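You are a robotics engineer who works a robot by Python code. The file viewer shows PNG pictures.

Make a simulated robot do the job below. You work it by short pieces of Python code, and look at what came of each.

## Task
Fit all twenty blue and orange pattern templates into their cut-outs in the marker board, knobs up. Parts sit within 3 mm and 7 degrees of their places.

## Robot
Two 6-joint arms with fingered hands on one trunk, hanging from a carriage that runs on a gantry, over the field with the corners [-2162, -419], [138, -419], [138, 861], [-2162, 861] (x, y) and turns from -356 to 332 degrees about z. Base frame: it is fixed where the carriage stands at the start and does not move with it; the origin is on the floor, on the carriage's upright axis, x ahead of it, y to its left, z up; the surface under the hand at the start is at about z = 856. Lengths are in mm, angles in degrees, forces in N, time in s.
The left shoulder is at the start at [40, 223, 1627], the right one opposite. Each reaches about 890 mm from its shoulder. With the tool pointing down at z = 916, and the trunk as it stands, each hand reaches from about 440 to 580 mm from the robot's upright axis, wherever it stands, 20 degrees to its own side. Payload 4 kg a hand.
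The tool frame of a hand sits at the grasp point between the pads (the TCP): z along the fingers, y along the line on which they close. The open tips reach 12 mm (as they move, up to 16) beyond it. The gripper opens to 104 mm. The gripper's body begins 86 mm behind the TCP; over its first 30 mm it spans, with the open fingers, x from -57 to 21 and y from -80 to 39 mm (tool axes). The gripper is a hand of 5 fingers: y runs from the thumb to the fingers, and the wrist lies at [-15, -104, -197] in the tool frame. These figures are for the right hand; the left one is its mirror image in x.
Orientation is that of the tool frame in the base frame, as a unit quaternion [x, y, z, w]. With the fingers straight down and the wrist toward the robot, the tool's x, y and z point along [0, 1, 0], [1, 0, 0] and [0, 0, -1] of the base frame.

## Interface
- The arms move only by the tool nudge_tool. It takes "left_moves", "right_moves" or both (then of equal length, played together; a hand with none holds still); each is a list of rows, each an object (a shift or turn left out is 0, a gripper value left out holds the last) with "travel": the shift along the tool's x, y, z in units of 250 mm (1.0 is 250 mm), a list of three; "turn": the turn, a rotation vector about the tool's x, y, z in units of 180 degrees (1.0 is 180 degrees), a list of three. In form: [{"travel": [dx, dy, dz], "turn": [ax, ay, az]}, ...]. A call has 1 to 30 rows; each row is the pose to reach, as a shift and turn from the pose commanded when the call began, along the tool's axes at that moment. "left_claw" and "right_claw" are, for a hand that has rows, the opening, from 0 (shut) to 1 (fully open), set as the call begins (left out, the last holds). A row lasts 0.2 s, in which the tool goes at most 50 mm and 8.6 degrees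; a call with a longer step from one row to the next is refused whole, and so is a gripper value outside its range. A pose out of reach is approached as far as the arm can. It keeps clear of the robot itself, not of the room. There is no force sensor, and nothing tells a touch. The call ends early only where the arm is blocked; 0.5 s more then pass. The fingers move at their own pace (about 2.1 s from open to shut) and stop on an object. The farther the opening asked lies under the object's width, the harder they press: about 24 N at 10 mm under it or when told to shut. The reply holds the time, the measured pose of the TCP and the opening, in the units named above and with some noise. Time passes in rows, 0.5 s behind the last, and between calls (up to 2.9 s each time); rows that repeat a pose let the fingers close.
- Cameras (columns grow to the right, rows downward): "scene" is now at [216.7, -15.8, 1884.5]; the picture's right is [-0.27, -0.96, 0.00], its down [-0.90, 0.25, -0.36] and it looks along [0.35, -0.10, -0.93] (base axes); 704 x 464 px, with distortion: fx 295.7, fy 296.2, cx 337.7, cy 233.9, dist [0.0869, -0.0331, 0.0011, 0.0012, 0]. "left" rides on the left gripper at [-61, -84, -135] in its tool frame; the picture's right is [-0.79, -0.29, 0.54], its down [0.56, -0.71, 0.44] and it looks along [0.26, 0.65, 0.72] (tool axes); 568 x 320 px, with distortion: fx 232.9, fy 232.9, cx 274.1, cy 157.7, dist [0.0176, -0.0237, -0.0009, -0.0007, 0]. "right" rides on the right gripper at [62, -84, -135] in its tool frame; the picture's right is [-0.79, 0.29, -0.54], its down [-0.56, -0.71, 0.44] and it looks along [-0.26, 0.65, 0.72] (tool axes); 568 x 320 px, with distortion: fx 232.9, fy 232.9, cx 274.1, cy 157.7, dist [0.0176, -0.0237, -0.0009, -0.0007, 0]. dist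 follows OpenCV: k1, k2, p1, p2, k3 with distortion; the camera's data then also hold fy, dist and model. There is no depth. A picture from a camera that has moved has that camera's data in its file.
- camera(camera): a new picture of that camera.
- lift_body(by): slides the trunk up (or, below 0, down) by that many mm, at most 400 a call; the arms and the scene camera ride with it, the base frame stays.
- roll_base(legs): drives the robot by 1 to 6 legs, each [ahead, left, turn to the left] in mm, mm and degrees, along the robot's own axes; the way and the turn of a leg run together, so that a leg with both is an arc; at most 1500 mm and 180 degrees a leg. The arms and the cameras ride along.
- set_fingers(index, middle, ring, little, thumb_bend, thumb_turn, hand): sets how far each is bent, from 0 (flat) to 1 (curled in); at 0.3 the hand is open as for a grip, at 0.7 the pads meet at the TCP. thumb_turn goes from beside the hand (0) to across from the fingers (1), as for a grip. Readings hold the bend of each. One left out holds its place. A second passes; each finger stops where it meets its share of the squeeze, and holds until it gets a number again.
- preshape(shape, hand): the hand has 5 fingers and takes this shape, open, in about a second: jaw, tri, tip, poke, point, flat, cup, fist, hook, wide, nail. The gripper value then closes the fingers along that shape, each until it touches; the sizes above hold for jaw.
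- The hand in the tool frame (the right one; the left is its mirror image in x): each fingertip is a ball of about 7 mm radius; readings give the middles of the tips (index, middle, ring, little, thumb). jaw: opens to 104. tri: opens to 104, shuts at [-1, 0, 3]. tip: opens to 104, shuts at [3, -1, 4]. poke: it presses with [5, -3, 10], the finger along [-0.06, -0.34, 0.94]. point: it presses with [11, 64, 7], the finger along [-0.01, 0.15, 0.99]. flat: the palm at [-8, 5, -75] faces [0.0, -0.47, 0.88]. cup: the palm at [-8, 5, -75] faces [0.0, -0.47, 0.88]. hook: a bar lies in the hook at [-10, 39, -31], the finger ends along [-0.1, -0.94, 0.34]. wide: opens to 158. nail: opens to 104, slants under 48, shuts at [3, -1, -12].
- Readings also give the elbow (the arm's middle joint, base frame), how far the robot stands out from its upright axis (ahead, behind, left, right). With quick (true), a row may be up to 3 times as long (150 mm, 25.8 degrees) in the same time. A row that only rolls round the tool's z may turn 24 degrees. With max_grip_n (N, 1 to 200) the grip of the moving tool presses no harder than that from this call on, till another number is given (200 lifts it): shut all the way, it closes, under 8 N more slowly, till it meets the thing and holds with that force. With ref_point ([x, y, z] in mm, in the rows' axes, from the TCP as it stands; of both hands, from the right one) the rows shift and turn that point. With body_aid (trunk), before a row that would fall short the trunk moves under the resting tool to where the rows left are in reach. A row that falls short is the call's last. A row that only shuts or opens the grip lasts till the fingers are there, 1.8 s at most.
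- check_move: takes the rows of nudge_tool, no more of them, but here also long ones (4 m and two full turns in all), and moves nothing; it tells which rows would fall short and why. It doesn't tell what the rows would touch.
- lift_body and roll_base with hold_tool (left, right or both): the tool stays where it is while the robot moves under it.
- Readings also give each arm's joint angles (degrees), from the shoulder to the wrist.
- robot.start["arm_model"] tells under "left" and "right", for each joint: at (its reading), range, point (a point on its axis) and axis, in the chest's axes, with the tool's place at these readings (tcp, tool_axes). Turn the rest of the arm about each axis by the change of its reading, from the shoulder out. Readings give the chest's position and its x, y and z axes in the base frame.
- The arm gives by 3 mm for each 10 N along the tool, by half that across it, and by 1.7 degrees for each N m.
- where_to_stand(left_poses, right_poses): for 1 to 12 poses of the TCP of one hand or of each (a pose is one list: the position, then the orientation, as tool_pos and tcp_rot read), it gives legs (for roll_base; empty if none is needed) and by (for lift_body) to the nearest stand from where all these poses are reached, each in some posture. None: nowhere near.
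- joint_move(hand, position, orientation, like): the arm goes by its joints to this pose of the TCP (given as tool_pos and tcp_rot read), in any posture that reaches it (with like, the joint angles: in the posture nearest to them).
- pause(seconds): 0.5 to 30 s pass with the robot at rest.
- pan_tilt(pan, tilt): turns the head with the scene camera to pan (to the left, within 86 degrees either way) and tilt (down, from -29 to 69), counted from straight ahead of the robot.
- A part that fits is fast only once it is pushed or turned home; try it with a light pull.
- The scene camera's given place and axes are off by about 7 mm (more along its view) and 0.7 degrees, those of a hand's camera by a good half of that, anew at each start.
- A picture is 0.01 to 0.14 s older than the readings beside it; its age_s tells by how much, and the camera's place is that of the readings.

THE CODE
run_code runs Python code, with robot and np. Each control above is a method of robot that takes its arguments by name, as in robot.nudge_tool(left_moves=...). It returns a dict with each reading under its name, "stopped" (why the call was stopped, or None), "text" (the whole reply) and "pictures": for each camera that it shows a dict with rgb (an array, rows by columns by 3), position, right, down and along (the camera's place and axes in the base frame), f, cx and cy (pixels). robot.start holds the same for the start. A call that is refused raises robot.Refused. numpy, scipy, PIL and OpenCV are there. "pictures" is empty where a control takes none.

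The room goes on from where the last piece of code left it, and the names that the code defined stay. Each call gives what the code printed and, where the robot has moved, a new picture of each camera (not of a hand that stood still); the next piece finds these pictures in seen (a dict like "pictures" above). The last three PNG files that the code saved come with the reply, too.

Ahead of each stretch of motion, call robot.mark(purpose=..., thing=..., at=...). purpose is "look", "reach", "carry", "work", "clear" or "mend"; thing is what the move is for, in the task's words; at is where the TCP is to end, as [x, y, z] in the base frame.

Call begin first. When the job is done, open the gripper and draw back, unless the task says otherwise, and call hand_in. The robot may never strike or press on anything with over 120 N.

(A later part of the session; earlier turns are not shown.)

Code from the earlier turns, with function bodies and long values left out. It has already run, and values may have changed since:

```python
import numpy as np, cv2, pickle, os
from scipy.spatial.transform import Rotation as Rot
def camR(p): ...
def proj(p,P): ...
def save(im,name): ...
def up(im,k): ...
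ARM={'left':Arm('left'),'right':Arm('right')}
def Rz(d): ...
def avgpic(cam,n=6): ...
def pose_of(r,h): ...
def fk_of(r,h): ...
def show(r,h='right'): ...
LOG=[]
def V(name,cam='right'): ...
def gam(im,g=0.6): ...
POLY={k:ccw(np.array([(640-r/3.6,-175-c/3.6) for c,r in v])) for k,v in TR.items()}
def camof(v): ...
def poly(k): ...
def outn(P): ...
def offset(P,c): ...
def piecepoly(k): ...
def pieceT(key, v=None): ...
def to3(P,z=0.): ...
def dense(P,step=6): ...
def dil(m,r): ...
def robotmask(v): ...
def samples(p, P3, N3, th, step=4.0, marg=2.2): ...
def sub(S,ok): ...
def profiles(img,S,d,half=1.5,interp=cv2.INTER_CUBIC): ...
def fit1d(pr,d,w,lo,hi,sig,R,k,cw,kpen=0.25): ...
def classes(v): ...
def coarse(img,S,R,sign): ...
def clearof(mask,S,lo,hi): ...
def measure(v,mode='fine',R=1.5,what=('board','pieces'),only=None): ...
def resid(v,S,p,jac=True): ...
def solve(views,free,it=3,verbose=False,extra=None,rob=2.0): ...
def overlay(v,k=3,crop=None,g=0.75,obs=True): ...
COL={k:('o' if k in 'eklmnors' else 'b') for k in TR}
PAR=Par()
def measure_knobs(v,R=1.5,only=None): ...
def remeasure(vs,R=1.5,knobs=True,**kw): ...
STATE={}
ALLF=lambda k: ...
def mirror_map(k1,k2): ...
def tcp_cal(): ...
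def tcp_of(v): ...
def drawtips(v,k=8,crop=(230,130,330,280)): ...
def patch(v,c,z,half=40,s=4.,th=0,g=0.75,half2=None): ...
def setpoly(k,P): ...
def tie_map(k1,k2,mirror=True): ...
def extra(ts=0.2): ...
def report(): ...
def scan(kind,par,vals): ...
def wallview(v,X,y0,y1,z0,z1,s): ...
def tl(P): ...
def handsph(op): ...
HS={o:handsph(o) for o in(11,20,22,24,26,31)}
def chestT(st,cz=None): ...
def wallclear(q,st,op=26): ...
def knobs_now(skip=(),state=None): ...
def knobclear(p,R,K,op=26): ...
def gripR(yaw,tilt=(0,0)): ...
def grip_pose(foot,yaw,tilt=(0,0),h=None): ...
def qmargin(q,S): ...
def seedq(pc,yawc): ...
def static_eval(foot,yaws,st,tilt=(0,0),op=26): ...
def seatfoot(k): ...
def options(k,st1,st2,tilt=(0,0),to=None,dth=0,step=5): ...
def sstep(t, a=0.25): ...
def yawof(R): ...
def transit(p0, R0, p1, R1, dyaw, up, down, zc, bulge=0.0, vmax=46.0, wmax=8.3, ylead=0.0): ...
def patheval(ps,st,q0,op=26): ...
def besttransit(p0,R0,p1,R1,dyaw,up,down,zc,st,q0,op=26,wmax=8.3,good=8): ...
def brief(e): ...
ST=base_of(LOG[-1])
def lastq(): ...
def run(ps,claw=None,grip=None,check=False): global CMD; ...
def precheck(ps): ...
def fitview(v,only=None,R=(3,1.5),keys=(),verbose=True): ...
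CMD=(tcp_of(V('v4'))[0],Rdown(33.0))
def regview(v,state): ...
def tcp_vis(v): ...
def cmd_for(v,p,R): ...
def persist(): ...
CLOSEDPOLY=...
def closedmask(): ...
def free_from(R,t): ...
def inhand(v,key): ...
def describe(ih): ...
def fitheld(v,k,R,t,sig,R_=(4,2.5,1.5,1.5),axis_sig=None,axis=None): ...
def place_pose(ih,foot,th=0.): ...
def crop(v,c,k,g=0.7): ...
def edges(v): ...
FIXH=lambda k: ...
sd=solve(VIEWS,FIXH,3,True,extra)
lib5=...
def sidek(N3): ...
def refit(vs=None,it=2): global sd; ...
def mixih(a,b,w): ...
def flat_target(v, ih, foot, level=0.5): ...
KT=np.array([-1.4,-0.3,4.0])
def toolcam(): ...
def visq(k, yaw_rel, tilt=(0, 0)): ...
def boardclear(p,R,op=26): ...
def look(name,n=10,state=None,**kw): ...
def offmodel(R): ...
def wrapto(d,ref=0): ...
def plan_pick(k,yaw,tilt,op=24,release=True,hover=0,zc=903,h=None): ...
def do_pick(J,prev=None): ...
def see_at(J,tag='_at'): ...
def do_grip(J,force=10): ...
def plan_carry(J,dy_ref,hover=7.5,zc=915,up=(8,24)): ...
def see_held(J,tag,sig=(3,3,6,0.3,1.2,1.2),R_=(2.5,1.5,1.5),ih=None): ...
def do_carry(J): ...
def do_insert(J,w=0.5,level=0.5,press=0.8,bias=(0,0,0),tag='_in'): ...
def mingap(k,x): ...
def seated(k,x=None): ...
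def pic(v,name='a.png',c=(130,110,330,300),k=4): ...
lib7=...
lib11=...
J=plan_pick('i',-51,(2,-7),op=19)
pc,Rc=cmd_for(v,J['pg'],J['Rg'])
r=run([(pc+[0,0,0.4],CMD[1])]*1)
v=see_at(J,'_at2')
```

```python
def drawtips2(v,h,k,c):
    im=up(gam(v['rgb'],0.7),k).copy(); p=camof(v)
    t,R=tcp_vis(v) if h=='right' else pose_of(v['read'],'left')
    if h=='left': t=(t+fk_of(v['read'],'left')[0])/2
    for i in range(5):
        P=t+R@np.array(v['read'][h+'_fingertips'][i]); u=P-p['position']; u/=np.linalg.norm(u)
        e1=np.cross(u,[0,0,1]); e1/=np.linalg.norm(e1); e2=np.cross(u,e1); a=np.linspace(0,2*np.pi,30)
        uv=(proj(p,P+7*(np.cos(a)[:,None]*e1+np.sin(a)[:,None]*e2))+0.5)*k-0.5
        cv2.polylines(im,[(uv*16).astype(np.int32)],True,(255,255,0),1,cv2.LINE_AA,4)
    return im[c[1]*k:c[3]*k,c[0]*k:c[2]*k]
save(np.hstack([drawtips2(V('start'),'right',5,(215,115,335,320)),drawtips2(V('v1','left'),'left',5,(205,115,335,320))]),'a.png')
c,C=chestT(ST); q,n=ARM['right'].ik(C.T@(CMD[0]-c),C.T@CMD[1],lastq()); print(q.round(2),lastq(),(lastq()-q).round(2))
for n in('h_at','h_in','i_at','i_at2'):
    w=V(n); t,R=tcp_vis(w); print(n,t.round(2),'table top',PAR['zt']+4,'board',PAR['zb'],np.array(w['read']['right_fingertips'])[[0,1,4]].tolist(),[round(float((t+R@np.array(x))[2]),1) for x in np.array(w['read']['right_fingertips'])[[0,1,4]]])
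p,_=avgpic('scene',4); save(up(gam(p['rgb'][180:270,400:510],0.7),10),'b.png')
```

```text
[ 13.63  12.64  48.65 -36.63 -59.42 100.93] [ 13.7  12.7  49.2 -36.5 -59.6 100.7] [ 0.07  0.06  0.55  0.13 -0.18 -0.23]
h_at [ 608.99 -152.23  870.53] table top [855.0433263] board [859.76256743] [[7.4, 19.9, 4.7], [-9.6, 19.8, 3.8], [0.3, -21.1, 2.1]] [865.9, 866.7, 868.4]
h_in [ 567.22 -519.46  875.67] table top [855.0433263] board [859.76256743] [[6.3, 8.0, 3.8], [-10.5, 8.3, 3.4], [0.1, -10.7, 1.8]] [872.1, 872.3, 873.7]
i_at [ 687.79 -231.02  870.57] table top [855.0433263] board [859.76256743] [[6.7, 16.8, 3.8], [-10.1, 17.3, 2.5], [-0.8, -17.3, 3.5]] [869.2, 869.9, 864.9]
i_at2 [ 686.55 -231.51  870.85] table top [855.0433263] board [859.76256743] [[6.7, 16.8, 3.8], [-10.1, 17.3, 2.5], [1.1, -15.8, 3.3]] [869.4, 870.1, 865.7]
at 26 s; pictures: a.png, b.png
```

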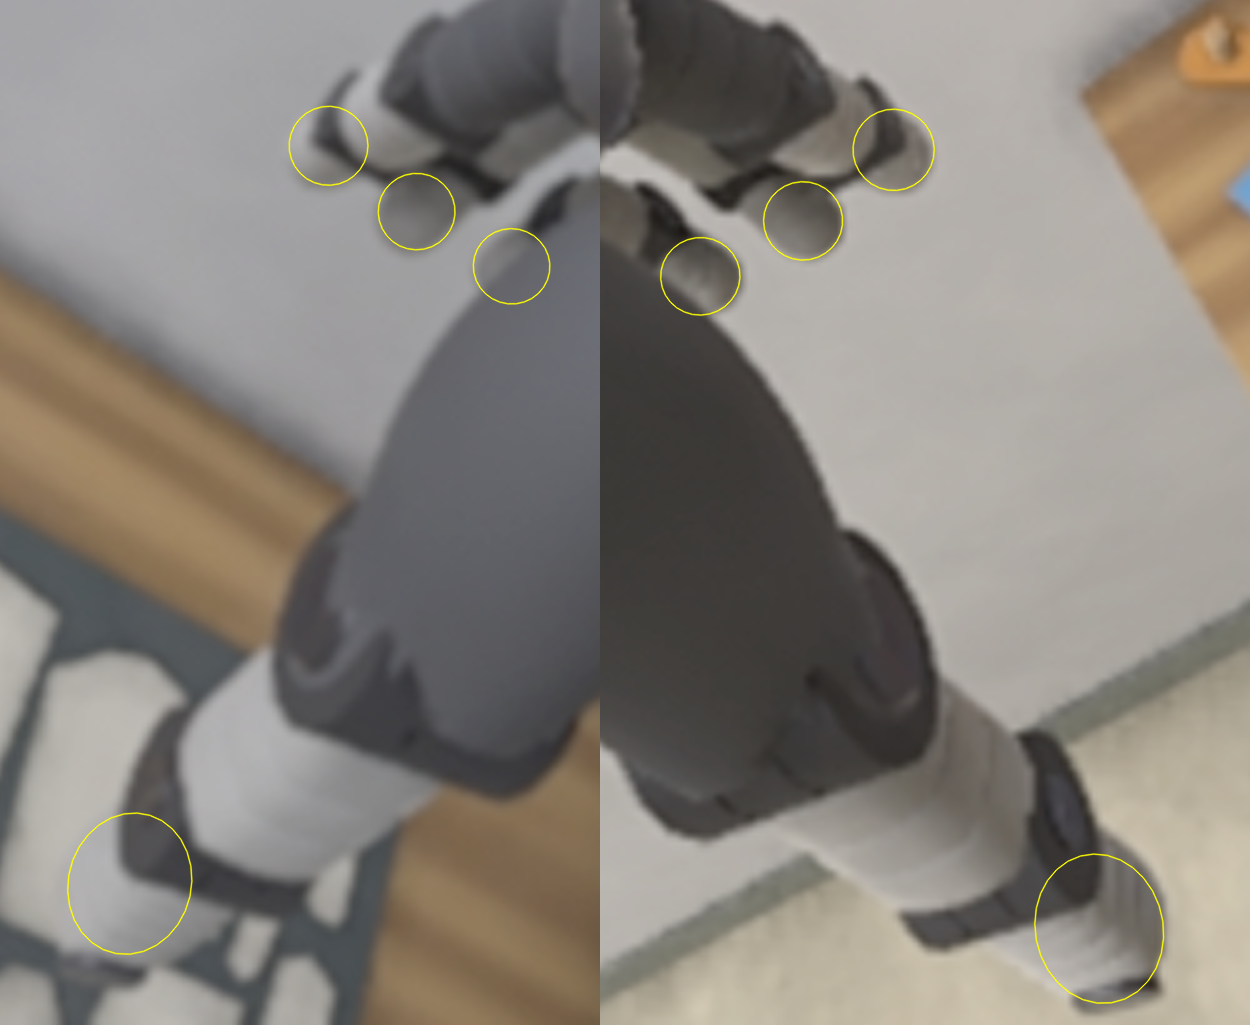

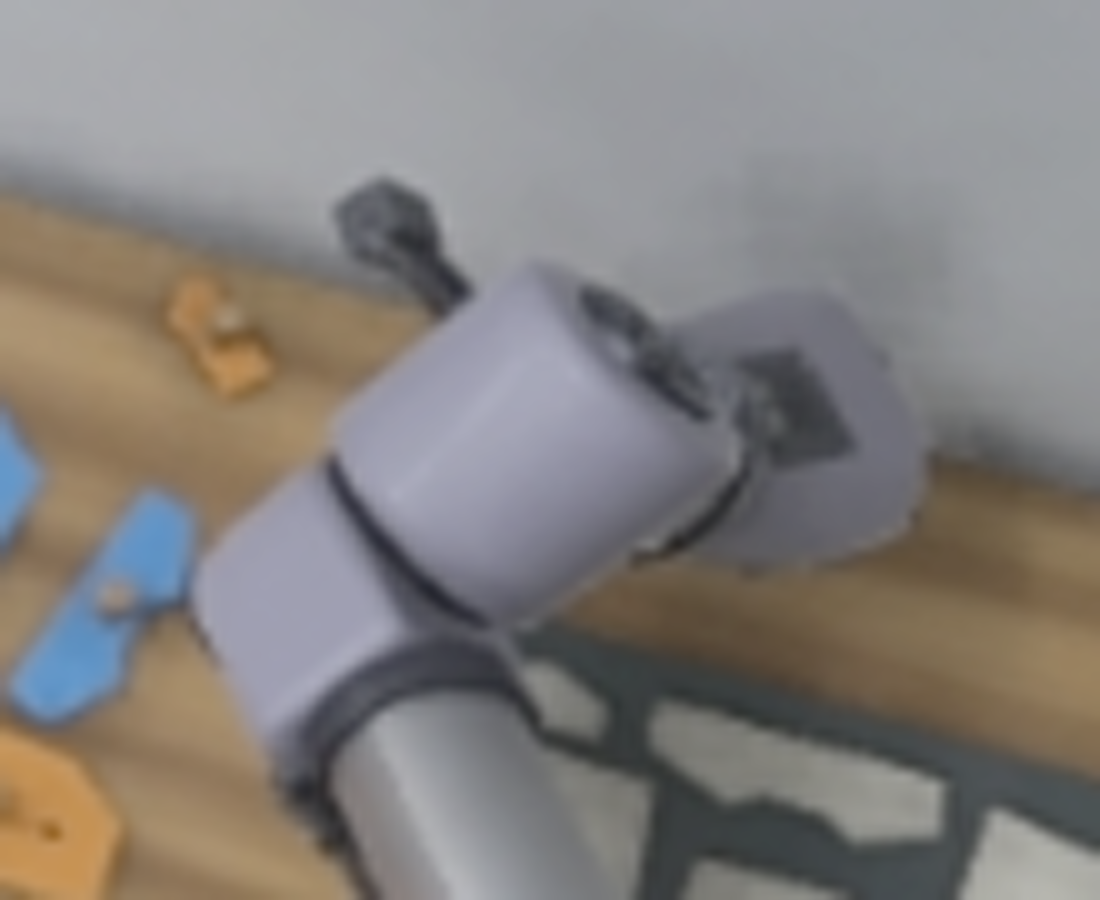

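```python
for n in('i_at','i_at2'): V(n).pop('cmd')
J['h']=11.0; J['pg'],J['Rg']=grip_pose(pieceT(STATE['i'])[1],J['yaw'],J['tilt'],J['h']); print(J['pg'])
def after_close(J,r):
    k=J['k']; T=np.array(r['right_fingertips'])[[0,1,4]]; print('tips',T.tolist(),'open',r['right_opening'])
    Rm,f=pieceT(STATE[k]); st={j:x for j,x in STATE.items() if j!=k}; v=look(k+'_grip',state=st); v['mask']=closedmask()
    vk=('view',v['name'],'right')
    for RR in(3,): remeasure([v],RR,knobs=False); solve([v],lambda kk:kk==vk,3,rob=6.)
    t,R=tcp_vis(v); z=R.T@[0,0,1.]; f2=t+R@KT; f2[2]=f[2]
    key=fitheld(v,k,Rm,f2,[3,3,8,0.2,0.7,0.7],axis_sig=0.7); J['ih0']=inhand(v,key); J['vg']=v; J['th']=PAR[STATE[k]][2]+wrapto(PAR[key][2]-PAR[STATE[k]][2])
    print('   shift on closing',(PAR[key][:2]-f[:2]).round(2),'spin %.1f'%(J['th']-PAR[STATE[k]][2]),'vis-cmd',(tcp_vis(v)[0]-CMD[0]).round(2)); J['st']=st
    return v
r=run([(J['pg'].copy(),CMD[1])]*4,claw=0.0,grip=10)
v=after_close(J,r); pic(v,c=(220,160,320,265),k=7)
```

```text
[ 684.89403606 -232.62877353  870.09649021]
tips [[6.7, 9.0, 4.1], [-10.1, 10.8, 4.3], [0.6, -8.4, 2.9]] open 3.8
i_grip t 27.2 tcp [ 684.46 -233.18  869.98] yaw -51.18 err [-0.43 -0.55 -0.11] [ 0.01 -0.15  0.08] read-cam [-0.1 -0.3  0.1] open 3.8 cz 1489.3
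held i [ 6.8450e+02 -2.3694e+02 -2.5720e+01  8.5523e+02 -1.8000e-01  3.0000e-02] sd [0.19 0.24 1.25 0.2  0.7  0.7 ] n 4 rms 0.14 | scene n 63 mad 0.09 
   foot [-2.74  1.36 15.43] axis@tips [-2.3   2.76] tilt(x,y) [2.21 6.98] spin 64.63
   shift on closing [ 0.46 -3.37] spin -2.8 vis-cmd [-0.75 -0.4   0.36]
at 27 s; pictures: scene, right, a.png
```

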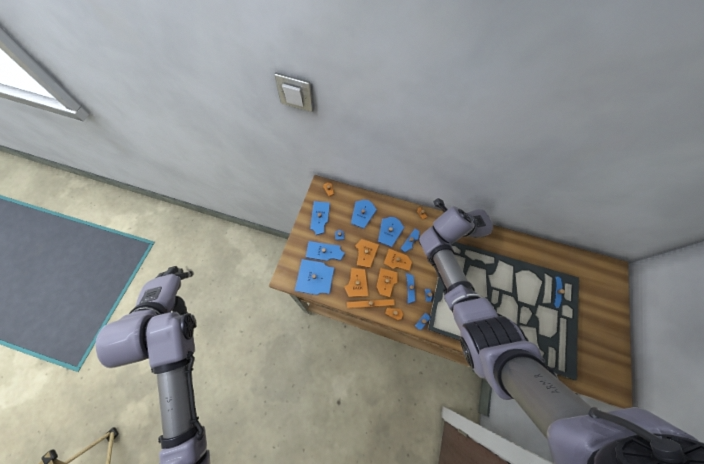

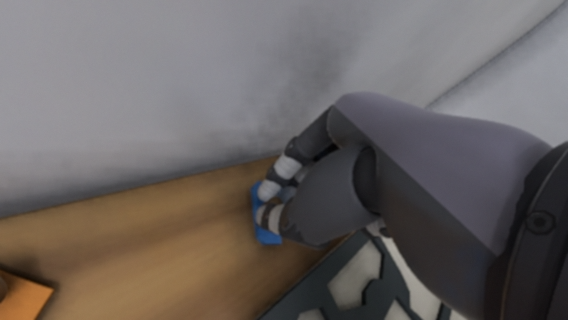

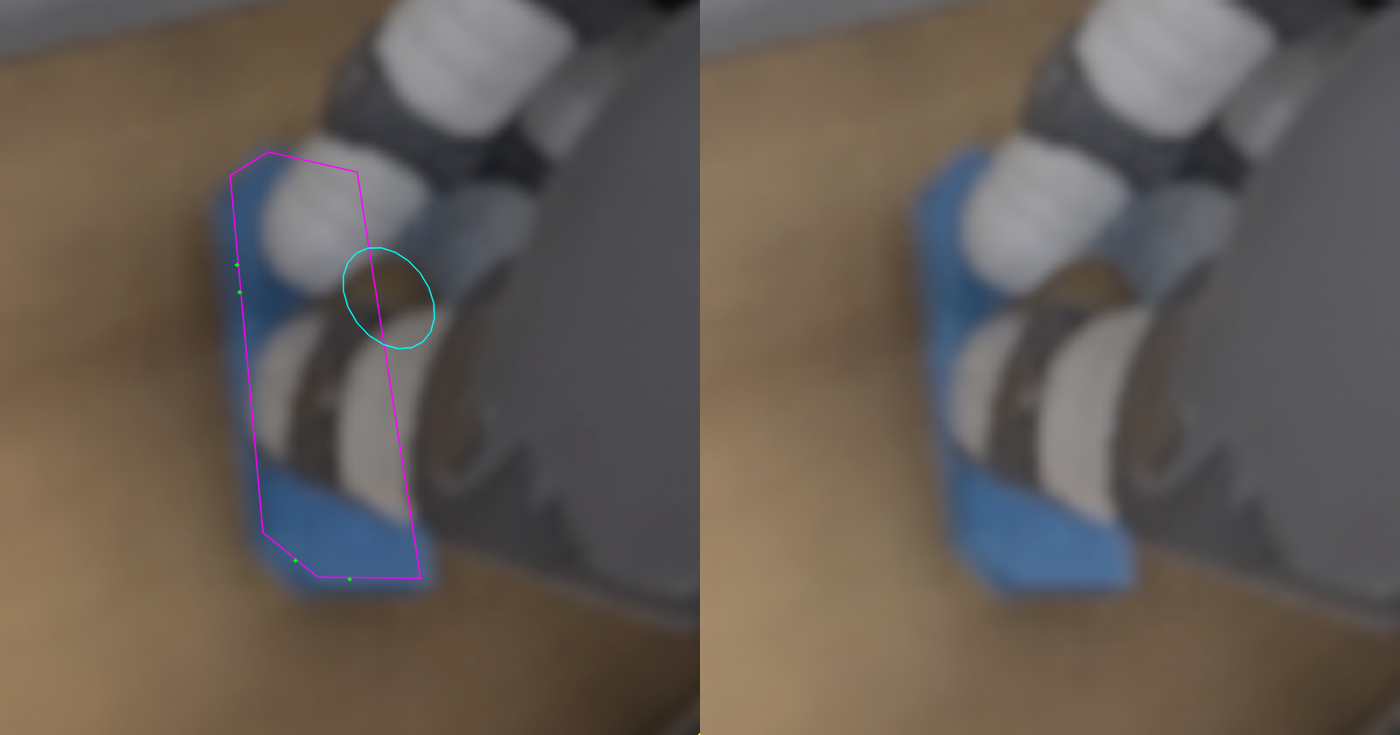

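```python
lib12 = r'''
from scipy.optimize import least_squares
def cover(p,k,Rm,t,box,th=4.,ss=6,grow=0.):
    x0,y0,x1,y1=box; W,H=(x1-x0)*ss,(y1-y0)*ss; P=offset(piecepoly(k),grow); n,_=outn(P); N3=to3(n)@Rm.T; ks=sidek(N3)
    def px(X): return ((((proj(p,X)-[x0,y0])+0.5)*ss-0.5)*16).round().astype(np.int32)
    a=np.zeros((H,W),np.uint8); s=np.zeros((H,W),np.uint8); Q=np.roll(P,-1,0)
    for i in range(len(P)):
        X=to3(np.linspace(P[i],Q[i],4))@Rm.T+t
        if N3[i]@(p['position']-X[1])>0:
            u=px(np.vstack([X,(X-th*Rm[:,2])[::-1]])); cv2.fillPoly(a,[u],255,cv2.LINE_AA,4); cv2.fillPoly(s,[u],int(255*ks[i]),cv2.LINE_AA,4)
    u=px(to3(dense(P,12))@Rm.T+t); cv2.fillPoly(a,[u],255,cv2.LINE_AA,4); cv2.fillPoly(s,[u],255,cv2.LINE_AA,4)
    f=lambda m:cv2.GaussianBlur(cv2.resize(m.astype(np.float32)/255,(x1-x0,y1-y0),interpolation=cv2.INTER_AREA),(0,0),1.12)
    return f(s),1-f(a)
def fit2d(v,k,key,sig,mean=None,table=False,th=4.,axis=None,axis_sig=None,show=None,grow_sig=0.15):
    p=camof(v); x0=PAR[key].copy(); mean=x0.copy() if mean is None else np.array(mean,float); sig=np.array(sig,float); nx=len(x0)
    Rm,t=pieceT(key); uv=proj(p,to3(piecepoly(k))@Rm.T+t); lo=np.maximum(np.nanmin(uv,0)-14,0).astype(int); hi=np.minimum(np.nanmax(uv,0)+14,[568,320]).astype(int); box=(lo[0],lo[1],hi[0],hi[1])
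    im=v['rgb'][lo[1]:hi[1],lo[0]:hi[0]].astype(np.float32); R_,G_,B_=im[...,0],im[...,1],im[...,2]
    ch=(B_-0.95*R_) if COL[k]=='b' else (R_-1.05*B_); lum=(R_+G_+B_)/3
    Y=np.stack([ch,lum*(0.9 if table else 0.25)],-1); hard=dil(v['mask'],1)[lo[1]:hi[1],lo[0]:hi[0]]>0
    near=dil(v['mask'],7)[lo[1]:hi[1],lo[0]:hi[0]]>0; g=lambda a:cv2.GaussianBlur(a,(0,0),2.6)
    def setx(x): PAR.v[key][:]=x[:nx]; return pieceT(key)
    def model(x,w):
        a,b=cover(p,k,*setx(x),box,th,grow=x[nx]); aa,ab,bb=g(w*a*a)+1e-4,g(w*a*b),g(w*b*b)+1e-4; det=aa*bb-ab*ab
        ya,yb=g(Y*(w*a)[...,None]),g(Y*(w*b)[...,None])
        A_=(bb[...,None]*ya-ab[...,None]*yb)/det[...,None]; Bg=(aa[...,None]*yb-ab[...,None]*ya)/det[...,None]
        return A_*a[...,None]+Bg*b[...,None],a,b
    def pri(x):
        r=np.r_[(x[:nx]-mean)/sig,(x[nx]-0.1)/grow_sig]
        if axis_sig:
            setx(x); ff,Rm=inhand(v,key); z=Rm[:,2]; r=np.r_[r,((ff+z*(KT[2]-ff[2])/z[2])[:2]-(KT[:2] if axis is None else axis))/axis_sig]
        return r
    x=np.r_[x0,0.1]; st=np.r_[[0.15,0.15,0.3,0.15,0.4,0.4][:nx],0.1]; SN=9.
    for it in range(9):
        a,b=cover(p,k,*setx(x),box,th,grow=x[nx]); inner=(a>0.93)&~hard
        ref=np.percentile((ch/(lum+15))[inner],60) if inner.sum()>3 else 0.5
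        bad=dil((near&(a>0.85)&(ch/(lum+15)<0.5*ref)).astype(np.uint8),2)>0
        ok=~(hard|bad); band=(dil(((b>0.1)&(b<0.9)).astype(np.uint8),3 if it>2 else 5)>0)&ok; w=band.astype(np.float32)
        m,a,b=model(x,w); r=((m-Y)[band]).ravel(); Jm=[]
        for i in range(nx+1):
            d=np.zeros(nx+1); d[i]=st[i]; Jm.append(((model(x+d,w)[0]-model(x-d,w)[0])[band]).ravel()/(2*st[i]))
        Jm=np.stack(Jm,1); rw=1/(1+(r/(7. if it>2 else 20))**2)/SN**2; r0=pri(x); Jp=np.stack([(pri(x+1e-3*e)-r0)/1e-3 for e in np.eye(nx+1)],1)
        Hm=Jm.T@(Jm*rw[:,None])+Jp.T@Jp; dx=-np.linalg.solve(Hm,Jm.T@(rw*r)+Jp.T@r0); x=x+dx
    setx(x); s=np.sqrt(np.diag(np.linalg.inv(Hm)))
    print('fit2d',k,np.array2string(x[:nx],precision=2,suppress_small=True),'grow %.2f'%x[nx],'sd',s[:nx].round(2),'px',int(band.sum()),'rms %.1f'%np.sqrt((r**2).mean()),'\n  ',describe(inhand(v,key)))
    if show:
        m,a,b=model(x,w); kk=max(2,min(8,int(480/max(hi-lo)))); z=lambda a:cv2.resize(np.clip(a,0,255).astype(np.uint8),None,fx=kk,fy=kk,interpolation=cv2.INTER_NEAREST)
        res=np.repeat(np.where(band,128+4*(m-Y)[...,0],60)[...,None],3,2); o=overlay(v,kk,box,obs=False); save(np.hstack([o,crop(v,box,kk,0.65),z(res)]),show)
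    return s
'''
open('lib12.py','w').write(lib12); exec(lib12); np.set_printoptions(suppress=True,linewidth=200)
print(piecepoly('i').round(1).tolist(),sd['poly','i'].round(2))
key=v['state']['i']; m=PAR[key].copy(); m[3]=PAR['zt'][0]+4; m[4:]=0
fit2d(v,'i',key,[3,3,8,0.2,0.7,0.7],m,table=True,show='a.png')
fit2d(v,'i',key,[3,3,8,0.2,0.7,0.7],m,table=True,show='b.png',grow_sig=1.)
for n in('h_grip','h_hov','h_hov2'):
    w=V(n); kk=('free','h',n); m=PAR[kk].copy()
    if n=='h_grip': m[3]=PAR['zt'][0]+4; m[4:]=0
    else: t,R=tcp_vis(w); m=free_from(R@ihx[1],t+R@ihx[0])
    PAR.v[kk][:]=m; fit2d(w,'h',kk,[3,3,8,0.2,0.7,0.7],m,table=n=='h_grip',show='c.png')
    if n=='h_grip': ihx=inhand(w,kk)
```

```text
[[24.7, -9.4], [25.2, 3.2], [21.0, 8.9], [-20.4, 9.7], [-24.7, 3.7], [-24.6, -9.2]] [0.41 0.24 0.32 1.25 1.01 0.33 0.99 0.34 0.38 1.25 0.4  0.3 ]
fit2d i [ 684.31 -237.45  -24.54  855.16    0.1    -0.32] grow 0.27 sd [0.07 0.21 0.32 0.18 0.58 0.45] px 692 rms 2.3 
   foot [-3.21  1.63 15.52] axis@tips [-2.85  3.04] tilt(x,y) [1.76 6.97] spin 63.46
fit2d i [ 684.31 -237.5   -24.43  855.18    0.1    -0.35] grow 0.31 sd [0.09 0.22 0.37 0.19 0.64 0.49] px 690 rms 2.4 
   foot [-3.24  1.67 15.5 ] axis@tips [-2.89  3.07] tilt(x,y) [1.73 6.95] spin 63.35
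fit2d h [ 611.2  -152.84  175.05  855.19   -0.51   -0.65] grow 0.23 sd [0.08 0.12 0.33 0.16 0.61 0.47] px 1008 rms 2.8 
   foot [-2.23 -0.27 14.89] axis@tips [-2.05 -0.19] tilt(x,y) [0.92 0.46] spin -3.05
fit2d h [ 561.43 -521.38   -1.19  869.77   -0.04    0.27] grow 0.22 sd [0.12 0.18 0.36 0.18 0.69 0.55] px 1013 rms 1.5 
   foot [-2.05 -0.75 14.86] axis@tips [-1.92 -0.67] tilt(x,y) [0.69 0.43] spin -2.24
fit2d h [ 565.52 -519.33   -0.91  865.54   -0.7     0.28] grow 0.19 sd [0.13 0.17 0.31 0.19 0.61 0.53] px 1009 rms 1.5 
   foot [-2.06 -0.49 14.95] axis@tips [-1.9  -0.46] tilt(x,y) [0.84 0.14] spin -2.50
at 27 s; pictures: a.png, b.png, c.png
```

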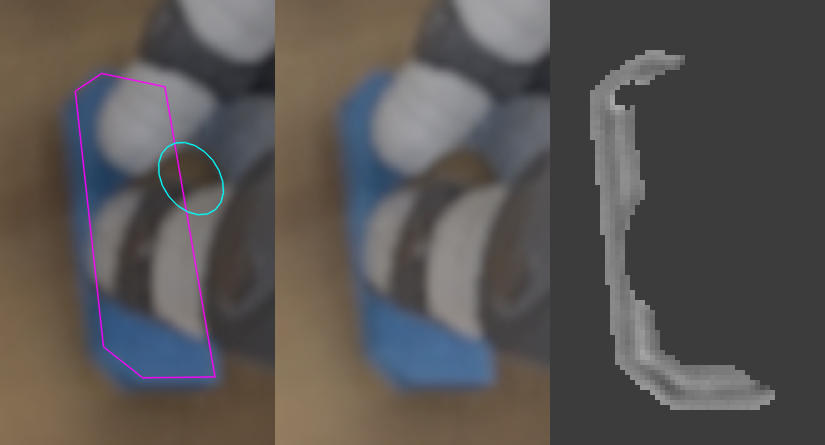

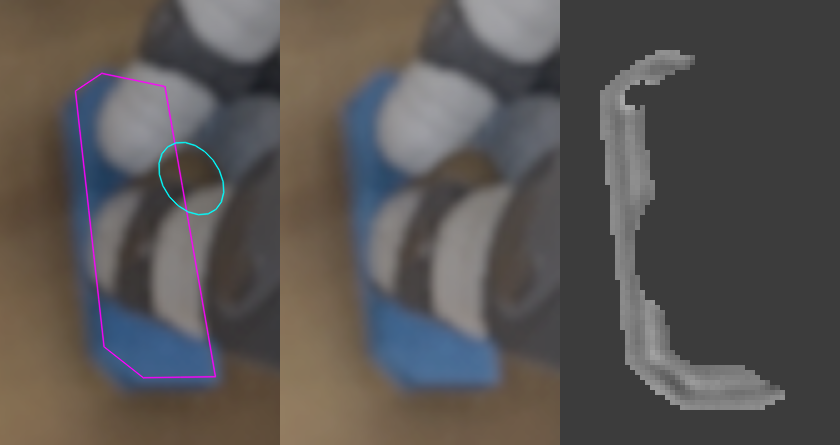

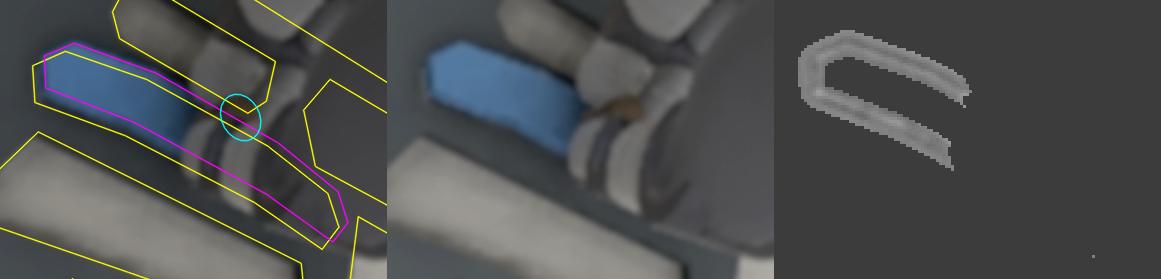

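```python
def edgeang(k):
    P=poly(k); e=np.roll(P,-1,0)-P; return (np.degrees(np.arctan2(e[:,1],e[:,0]))+45)%90-45,np.linalg.norm(e,axis=1)
for k in POLY:
    a,L=edgeang(k); print(k,[(i,round(float(a[i]),2),int(L[i])) for i in range(len(a)) if abs(a[i])<4 and L[i]>11])
```

```text
a [(0, 0.34, 14), (3, -0.82, 14), (4, -0.53, 37)]
b [(2, -0.36, 19), (5, 3.16, 18), (6, -0.2, 87), (7, -3.64, 18)]
c [(7, -0.19, 71), (8, -0.21, 55), (9, -0.2, 103)]
d [(8, -0.28, 47)]
e [(3, -0.52, 59), (4, 2.62, 82)]
f [(8, -0.24, 47)]
g [(2, -0.25, 38), (3, -0.11, 38)]
h [(0, -0.13, 39), (5, -0.12, 39)]
i [(0, -2.58, 13), (2, -1.07, 42), (4, 0.68, 14), (5, -0.3, 51)]
j [(0, 0.51, 27), (3, 0.57, 27), (4, 0.52, 30)]
k [(2, -0.24, 34), (3, 0.63, 19), (4, 0.32, 39)]
l [(3, -0.55, 53), (4, 0.79, 61), (6, 0.05, 30), (7, -2.4, 30)]
m [(2, -0.13, 15), (4, -0.17, 41), (5, -0.18, 20)]
n [(2, 1.68, 30), (3, -0.4, 30), (5, -1.23, 61), (6, -0.01, 53)]
o [(0, -0.41, 19), (1, -0.43, 141), (2, -0.48, 19), (3, -0.42, 141)]
p [(2, -0.17, 71), (3, -0.18, 101), (4, -0.21, 71), (7, -3.83, 16), (8, -0.23, 84), (9, 3.39, 16)]
q [(0, -0.13, 55), (1, -0.2, 71), (9, -0.2, 103)]
r [(0, -0.2, 41), (2, -0.06, 15), (5, -0.91, 20)]
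s [(0, -0.43, 59), (6, -3.36, 82)]
t [(0, -2.15, 14), (2, -0.52, 42), (4, 1.06, 14), (5, -0.69, 51)]
BOARD [(0, -0.37, 384), (1, -0.33, 286), (2, -0.26, 384), (3, -0.22, 286)]
at 27 s; pictures: none, as the robot has not moved
```

```python
ALIGN={'a':(0,3,4),'b':(2,6),'c':(7,8,9),'d':(8,),'e':(3,),'f':(8,),'g':(2,3),'h':(0,5),'i':(0,2,4,5),'j':(0,3,4),'k':(2,3,4),'l':(3,),'m':(2,4,5),'n':(6,),'o':(0,1,2,3),'p':(2,3,4,8),'q':(0,1,9),'r':(0,2,5),'s':(0,),'t':(0,2,4,5),'BOARD':(0,1,2,3)}
PAR.add('phi',-0.21,1); extra0=extra
def extra():
    out=extra0()
    for k,es in ALIGN.items():
        P=poly(k); n=len(P); r=[];Jp=[];Jf=[]
        for i in es:
            e=P[(i+1)%n]-P[i]; a=np.radians(np.round(np.degrees(np.arctan2(e[1],e[0]))/90)*90+PAR['phi'][0]); nr=np.array([-np.sin(a),np.cos(a)])
            j=np.zeros((n,2)); j[(i+1)%n]=nr; j[i]=-nr; r.append(e@nr); Jp.append(j.ravel()); Jf.append([-np.linalg.norm(e)*np.pi/180])
        out.append((np.array(r)/0.08,{('poly',k):np.array(Jp)/0.08,'phi':np.array(Jf)/0.08}))
    return out
FIXH=lambda k:(ALLF(k) or k=='phi') and k[0]!='free'
lib13 = r'''
def closedmask(r=None):
    P=CLOSEDPOLY.astype(float).copy()
    if r is not None:
        T=np.array(r['right_fingertips']); dt=T[4,1]+10.7; df=(T[0,1]+T[1,1])/2-8.05
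        P[10:18]+=dt*np.array([0.35,-1.2]); P[19:26]+=df*np.array([0.3,-0.8])
    m=np.zeros((320,568),np.uint8); cv2.fillPoly(m,[(P*16).astype(np.int32)],255,8,4); return m
def refitheld(v,k,mean,sig,table=False,show=None,**kw):
    key=('free',k,v['name']); v['mask']=closedmask(v['read']); PAR.add(key,mean,sig); v['state'][k]=key
    fit2d(v,k,key,sig,mean,table=table,show=show,**kw); return key
def locate(v,k=None,ih=None):
    vk=('view',v['name'],'right'); others=[j for j in v['state'] if j!=k]
    for RR in(4,2.5,1.5):
        if k is not None: t,R=tcp_vis(v); key=('free',k,v['name']); PAR.add(key,free_from(R@ih[1],t+R@ih[0])); v['state'][k]=key
        remeasure([v],RR,knobs=RR<2,only=others); s=solve([v],lambda kk:kk==vk,3,rob=6. if RR>2 else 2.)
    r_=np.concatenate([resid(v,S,camof(v),False) for S in v['obs']]); return len(r_),round(float(1.48*np.median(np.abs(r_))),2)
def after_close(J,r):
    k=J['k']; T=np.array(r['right_fingertips'])[[0,1,4]]; print('tips',T.tolist(),'open',r['right_opening'])
    Rm,f=pieceT(STATE[k]); st={j:x for j,x in STATE.items() if j!=k}; v=look(k+'_grip',state=st); v['mask']=closedmask(r); J['st']=st
    t,R=tcp_vis(J['v']); f2=R.T@(f-J['pg']); print('located',locate(v,k,(f2,R.T@Rm)))
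    t,R=tcp_vis(v); f2=t+R@KT; f2[2]=f[2]; m=free_from(Rm,f2)
    key=fitheld(v,k,Rm,f2,[3,3,8,0.2,0.7,0.7],R_=(4,2.5),axis_sig=1.5) if visq(k,J['yaw']-PAR[STATE[k]][2],J['tilt'])[1]>12 else None
    if key is not None: m[:3]=PAR[key][:3]
    key=refitheld(v,k,m,[3,3,8,0.2,0.7,0.7],True,'b.png',axis_sig=1.5); J['ih0']=inhand(v,key); J['vg']=v
    print('   shift on closing',(PAR[key][:2]-f[:2]).round(2),'spin %.1f'%wrapto(PAR[key][2]-PAR[STATE[k]][2]),'vis-cmd',(tcp_vis(v)[0]-CMD[0]).round(2))
    return v
def do_grip(J,force=10):
    pc,Rc=cmd_for(J['v'],J['pg'],J['Rg']); d=np.linalg.norm(pc-CMD[0])
    r=run([(pc,CMD[1])]*4 if d>0.9 else [CMD],claw=0.0,grip=force); return after_close(J,r)
def see_held(J,tag,sig=(2,2,5,0.25,0.9,0.9),ih=None):
    k=J['k']; v=look(k+tag,state=J['st']); v['mask']=closedmask(v['read']); vk=('view',v['name'],'right'); ih=ih or J['ih0']; ihg=J['vg'],('free',k,J['vg']['name'])
    cam0=camof(J['vg']); Rm,f=pieceT(ihg[1]); rel=(camR(cam0).T@(f-cam0['position']),camR(cam0).T@Rm)
    C=camR(v); PAR.v[vk][3:]=C.T@(CMD[0]+offmodel(CMD[1])-tcp_of(v)[0]); n=locate(v,k,ih); refit(None,1); print('located',n)
    cam0=camof(J['vg']); PAR.v[ihg[1]][:]=free_from(camR(cam0)@rel[1],cam0['position']+camR(cam0)@rel[0]); ih=J['ih0']=inhand(*ihg)
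    t,R=tcp_vis(v); key=refitheld(v,k,free_from(R@ih[1],t+R@ih[0]),list(sig),False,'b.png'); J['v']=v; J['ih']=inhand(v,key); J['key']=key
    x=PAR[key]; print('   was',describe(ih)); print('   off seat: xy',(x[:2]-seatfoot(k)[:2]).round(2),'spin %.2f'%x[2],'height %.2f'%(x[3]-PAR['zs'][0]),'tilt',x[4:].round(1),'| vis-cmd',(tcp_vis(v)[0]-CMD[0]).round(2))
    return v
def see_in(J,tag='_in'):
    k=J['k']; pt=J['pt']; v=look(k+tag,state=J['st']); vk=('view',v['name'],'right'); C=camR(v); PAR.v[vk][3:]=C.T@(pt-tcp_of(v)[0]); v['mask']=closedmask(v['read'])
    ih=J['ih']; n=locate(v,k,ih); t,R=tcp_vis(v); m=free_from(R@ih[1],t+R@ih[0])
    key=refitheld(v,k,m,[2,2,5,0.3,0.9,0.9],False,'b.png',th=max(0.9,min(4,m[3]-PAR['zb'][0]))); x=PAR[key].copy(); J['vin']=v; J['x']=x
    print(n,'hand over target',(t-pt).round(2),'| template: xy',(x[:2]-seatfoot(k)[:2]).round(2),'spin %.2f'%x[2],'over board top %.2f'%(x[3]-PAR['zb'][0]),'tilt',x[4:].round(1),'gap %.2f'%mingap(k,x))
    return v
def do_insert(J,w=0.6,level=0.5,press=0.8,bias=(0,0,0),tag='_in'):
    k=J['k']; v=J['v']; ih=mixih(J['ih0'],J['ih'],w); pt,Rt=flat_target(v,ih,seatfoot(k)+[bias[0],bias[1],0],level)
    if bias[2]: f=seatfoot(k); pt=f+Rz(bias[2])@(pt-f); Rt=Rz(bias[2])@Rt
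    pc,Rc=cmd_for(v,pt,Rt); h0=CMD[0][2]-pc[2]; J['pt']=pt
    print('correction',(pc-CMD[0]).round(2),np.degrees(Rot.from_matrix(Rc@CMD[1].T).as_rotvec()).round(2))
    r=run([(pc+[0,0,max(h0-1.2,5.)],Rc),(pc+[0,0,4.0],Rc),(pc+[0,0,1.8],Rc),(pc+[0,0,-press],Rc)]); print('tips',np.array(r['right_fingertips'])[[0,1,4]].tolist())
    return see_in(J,tag)
'''
open('lib13.py','w').write(lib13); exec(lib13)
refit(None,3); print(PAR['phi'],PAR['clear'],PAR['zt'],PAR['zb'],PAR['zs'],piecepoly('i').round(1).tolist())
PAR.add('zs',PAR['zb']+0.9,0.4)
v=V('i_grip'); m=PAR['free','i','i_grip'].copy(); m[3]=PAR['zt'][0]+4; m[4:]=0
key=refitheld(v,'i',m,[3,3,8,0.2,0.7,0.7],True,'b.png'); J['ih0']=inhand(v,key)
plan_carry(J,24)
```

```text
n 6720 mad px 0.103
[-0.2507384] [0.96006911] [851.06916972] [859.74474615] [861.27775089] [[24.9, -9.4], [24.9, 3.3], [21.1, 9.2], [-20.7, 9.4], [-24.7, 3.5], [-24.7, -9.2]]
fit2d i [ 684.38 -237.69  -24.63  855.15   -0.64   -0.08] grow 0.37 sd [0.08 0.18 0.4  0.18 0.58 0.49] px 730 rms 2.4 
   foot [-3.28  1.81 15.45] axis@tips [-2.79  3.12] tilt(x,y) [2.42 6.55] spin 63.54
i dyaw 24.6 to yaw -27 {'score': 4.1, 'm': 4.1, 'w': 10.2, 'dq': 9.2, 'n': 14, 'b': (0, 0)} knobs at seat 0.5
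at 27 s; pictures: b.png
```

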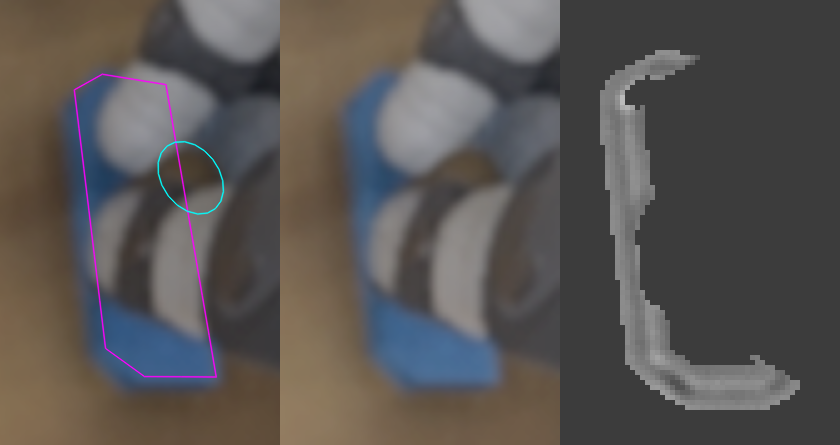

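```python
print(np.array([np.r_[p,yawof(R),q,np.linalg.svd(ARM['right'].jac(q)[2],compute_uv=False)[-1]] for (p,R),q in zip(J['ps'],J['e']['Q'])]).round(0))
K=knobs_now(('i',)); print([(op,round(knobclear(J['pt'],J['ps'][-1][1],K,op),1)) for op in(5,11,14,16,19)])
precheck(J['ps'])
```

```text
[[ 685. -233.  878.  -51.   13.   13.   52.  -35.  -62.   99.   78.]
 [ 685. -233.  894.  -51.   12.   13.   57.  -34.  -65.   97.   84.]
 [ 682. -242.  910.  -51.    9.   15.   63.  -31.  -67.   94.   91.]
 [ 672. -268.  915.  -48.    4.   18.   69.  -28.  -67.   92.   94.]
 [ 658. -308.  915.  -45.   -3.   23.   75.  -23.  -64.   91.   94.]
 [ 643. -347.  915.  -42.  -10.   28.   78.  -18.  -60.   91.   91.]
 [ 629. -386.  915.  -39.  -17.   34.   80.  -14.  -54.   93.   86.]
 [ 615. -426.  915.  -36.  -24.   39.   81.  -12.  -48.   97.   77.]
 [ 601. -465.  915.  -33.  -31.   44.   79.  -12.  -40.  102.   64.]
 [ 586. -504.  915.  -29.  -38.   48.   76.  -15.  -30.  110.   48.]
 [ 577. -531.  912.  -27.  -40.   50.   71.  -22.  -23.  118.   34.]
 [ 573. -540.  903.  -27.  -39.   49.   66.  -26.  -19.  120.   27.]
 [ 573. -540.  890.  -27.  -36.   46.   62.  -28.  -17.  119.   24.]
 [ 573. -540.  884.  -27.  -34.   45.   61.  -30.  -16.  119.   22.]]
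[(5, np.float64(0.8)), (11, np.float64(0.3)), (14, np.float64(0.3)), (16, np.float64(0.3)), (19, np.float64(0.5))]
at 27 s; pictures: scene
```

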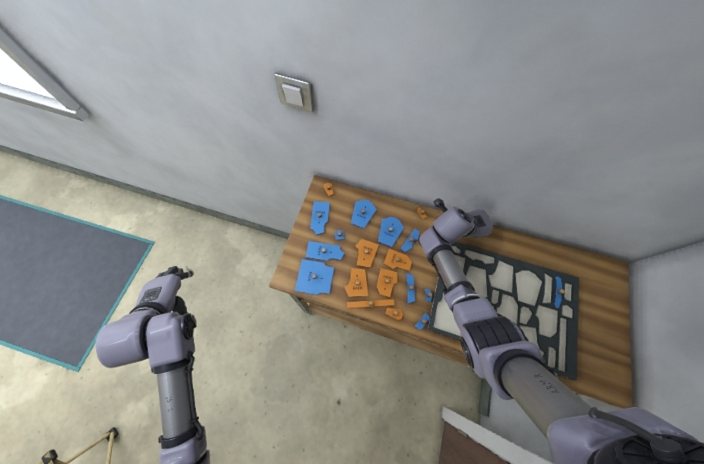

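```python
v=do_carry(J); pic(v,c=(170,130,330,300),k=5)
print(PAR['seat','h','end']-np.r_[seatfoot('h')[:2],0],PAR['zs']-PAR['zb'])
```

```text
tips [[6.7, 9.0, 4.1], [-10.1, 10.8, 4.3], [0.6, -8.4, 2.9]]
i_hov t 30.5 tcp [ 573.5  -540.55  883.61] yaw -26.76 err [ 0.06 -0.43  0.08] [-0.12  0.04 -0.16] read-cam [-0.1  0.3  0.2] open 3.7 cz 1489.4
n 6967 mad px 0.107
located (247, 0.38)
fit2d i [ 573.8  -544.55   -0.71  868.22   -0.96   -1.09] grow 0.32 sd [0.12 0.19 0.53 0.23 0.63 0.69] px 762 rms 1.8 
   foot [-3.63  1.28 15.54] axis@tips [-3.19  2.41] tilt(x,y) [2.2  5.57] spin 63.95
   was foot [-3.35  1.69 15.66] axis@tips [-2.85  3.03] tilt(x,y) [2.42 6.55] spin 63.52
   off seat: xy [-1.11  0.1 ] spin -0.71 height 7.40 tilt [-1.  -1.1] | vis-cmd [-1.06 -0.2   0.07]
[-0.04992441  0.45472196 -0.13251693] [1.38136204]
at 30 s; pictures: scene, right, b.png, a.png
```

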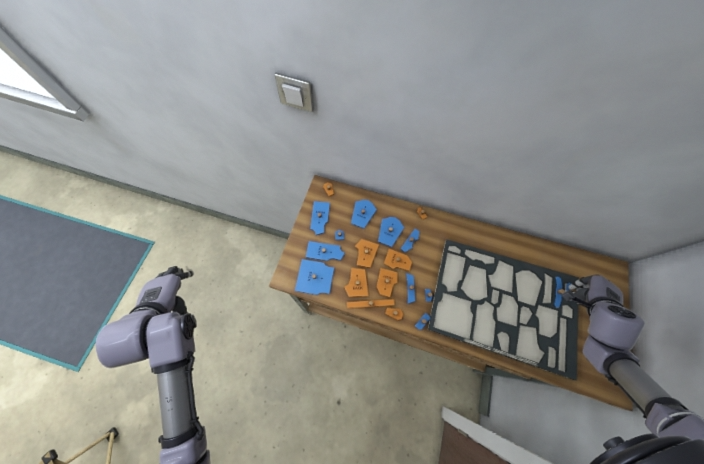

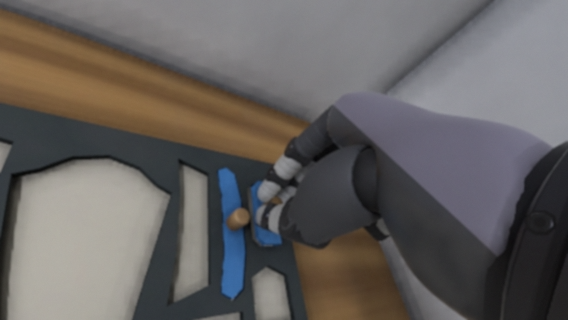

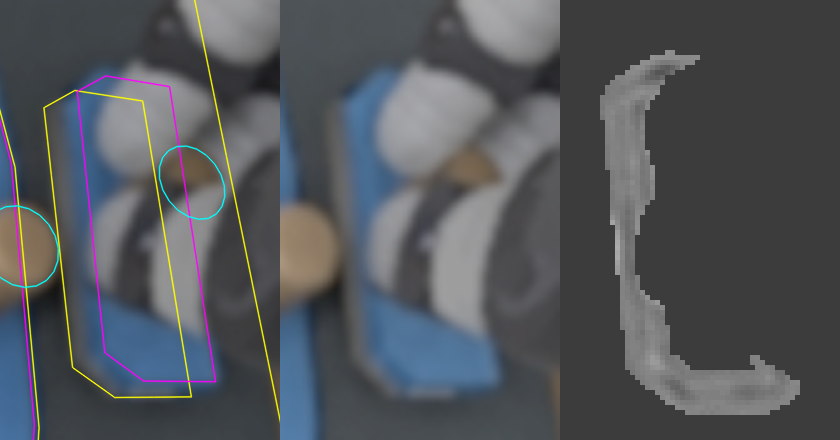

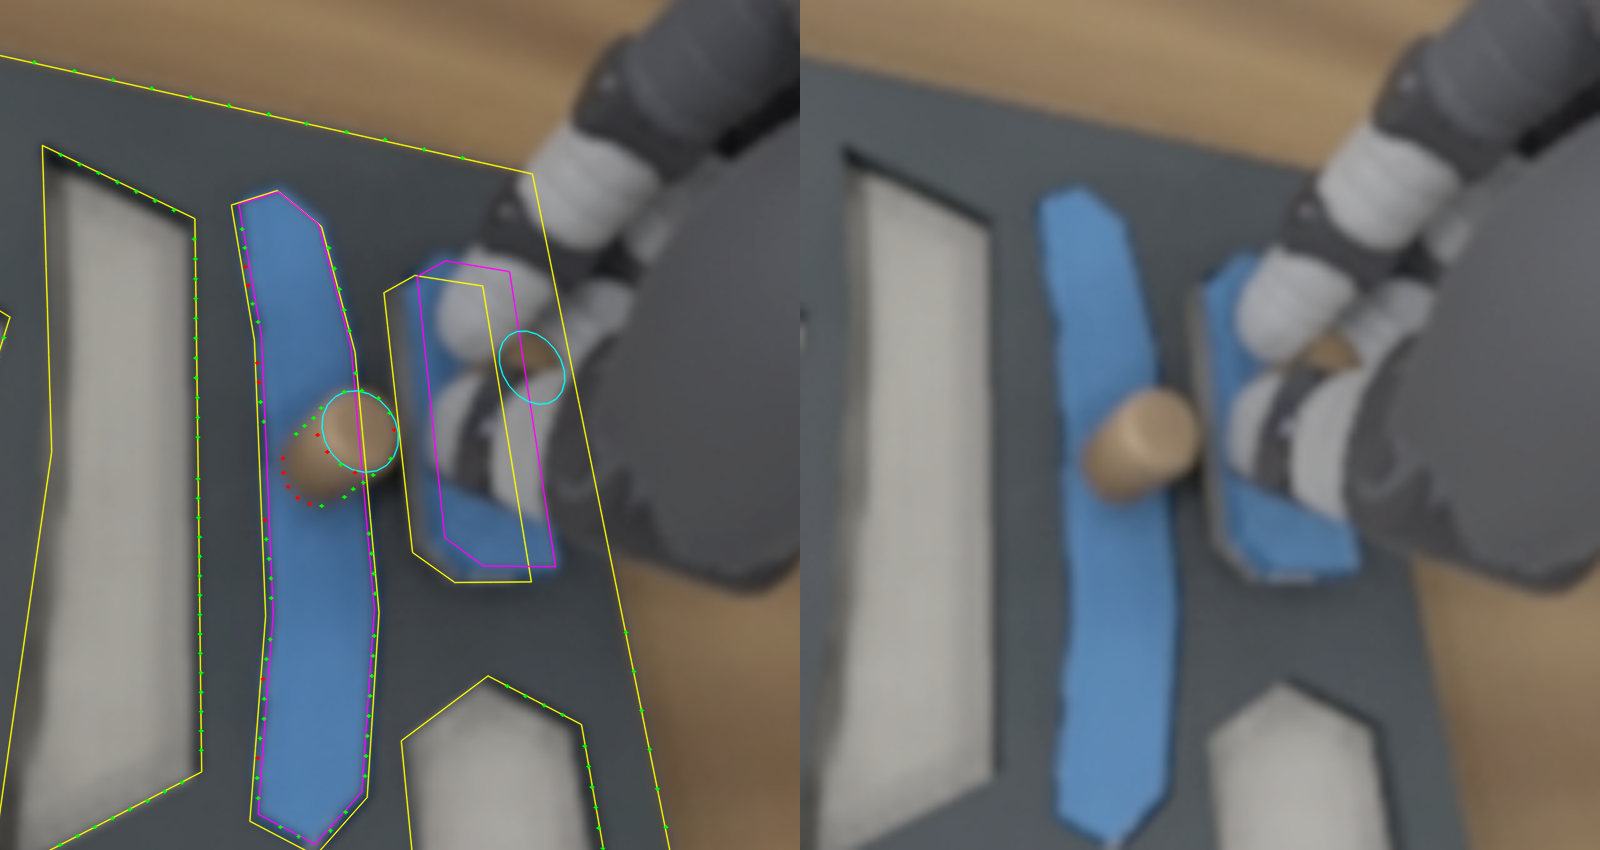

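```python
lib5=lib5.replace("(PAR['th'][0] if key[0]!='seat' else 20.)","PAR['th'][0]")
lib5=lib5.replace("if key[0]=='seat': w=np.minimum(np.maximum(S['sc']*PAR['clear'][0],0),3)","kk_=sidek(S['N3'])\n                if key[0]=='seat': kk_=np.where(S['w']>0,kk_*0.85,0.12); w=np.where(S['w']>0,np.minimum(S['w'],S['w']/4+S['sc']),np.maximum(S['sc']+S['w']/4,0))")
lib5=lib5.replace("(sidek(S['N3']) if key[0]!='seat' else 0.2),cw,kpen=(0.6 if key[0]!='seat' else 0.25)","kk_,cw,kpen=0.6")
open('lib5.py','w').write(lib5); exec(lib5)
def rehover(J,rem=()):
    v=J['v']; k=J['k']; vg=J['vg']; kg=('free',k,vg['name'])
    def rel(v,key): c=camof(v); Rm,f=pieceT(key); return camR(c).T@(f-c['position']),camR(c).T@Rm
    def unrel(v,key,r): c=camof(v); PAR.v[key][:]=free_from(camR(c)@r[1],c['position']+camR(c)@r[0])
    r0,r1=rel(vg,kg),rel(v,J['key'])
    for w in list(rem)+[v]: remeasure([w],1.5,only=[j for j,x in w['state'].items() if x[0]!='free'])
    refit(None,2); unrel(vg,kg,r0); unrel(v,J['key'],r1); J['ih0']=inhand(vg,kg); J['ih']=inhand(v,J['key']); x=PAR[J['key']]
    r_=np.concatenate([resid(v,S,camof(v),False) for S in v['obs']])
    print('   off seat: xy',(x[:2]-seatfoot(k)[:2]).round(2),'spin %.2f'%x[2],'height %.2f'%(x[3]-PAR['zs'][0]),'tilt',x[4:].round(1),'mad %.2f'%(1.48*np.median(np.abs(r_))),'zs-zb',PAR['zs']-PAR['zb'])
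rehover(J,[V('h_hov'),V('h_hov2'),V('h_in')]); rehover(J)
print(PAR['seat','h','end']-np.r_[seatfoot('h')[:2],0],piecepoly('i').round(1).tolist(),PAR['cam','right'])
save(overlay(v,3,(0,60,400,320)),'a.png')
```

```text
n 6956 mad px 0.108
   off seat: xy [-1.09  0.09] spin -0.71 height 8.10 tilt [-1.  -1.1] mad 0.15 zs-zb [0.6680431]
n 6963 mad px 0.109
   off seat: xy [-1.14  0.11] spin -0.72 height 8.98 tilt [-1.  -1.1] mad 0.17 zs-zb [-0.18565599]
[ 0.83820678 -0.71081243 -0.34909017] [[24.7, -9.4], [24.8, 3.3], [21.3, 9.2], [-20.9, 9.3], [-24.6, 3.4], [-24.6, -9.2]] [ 0.00425622  0.00059559  0.00362347  0.76354872  1.0593265  -2.7569334 ]
at 30 s; pictures: a.png
```

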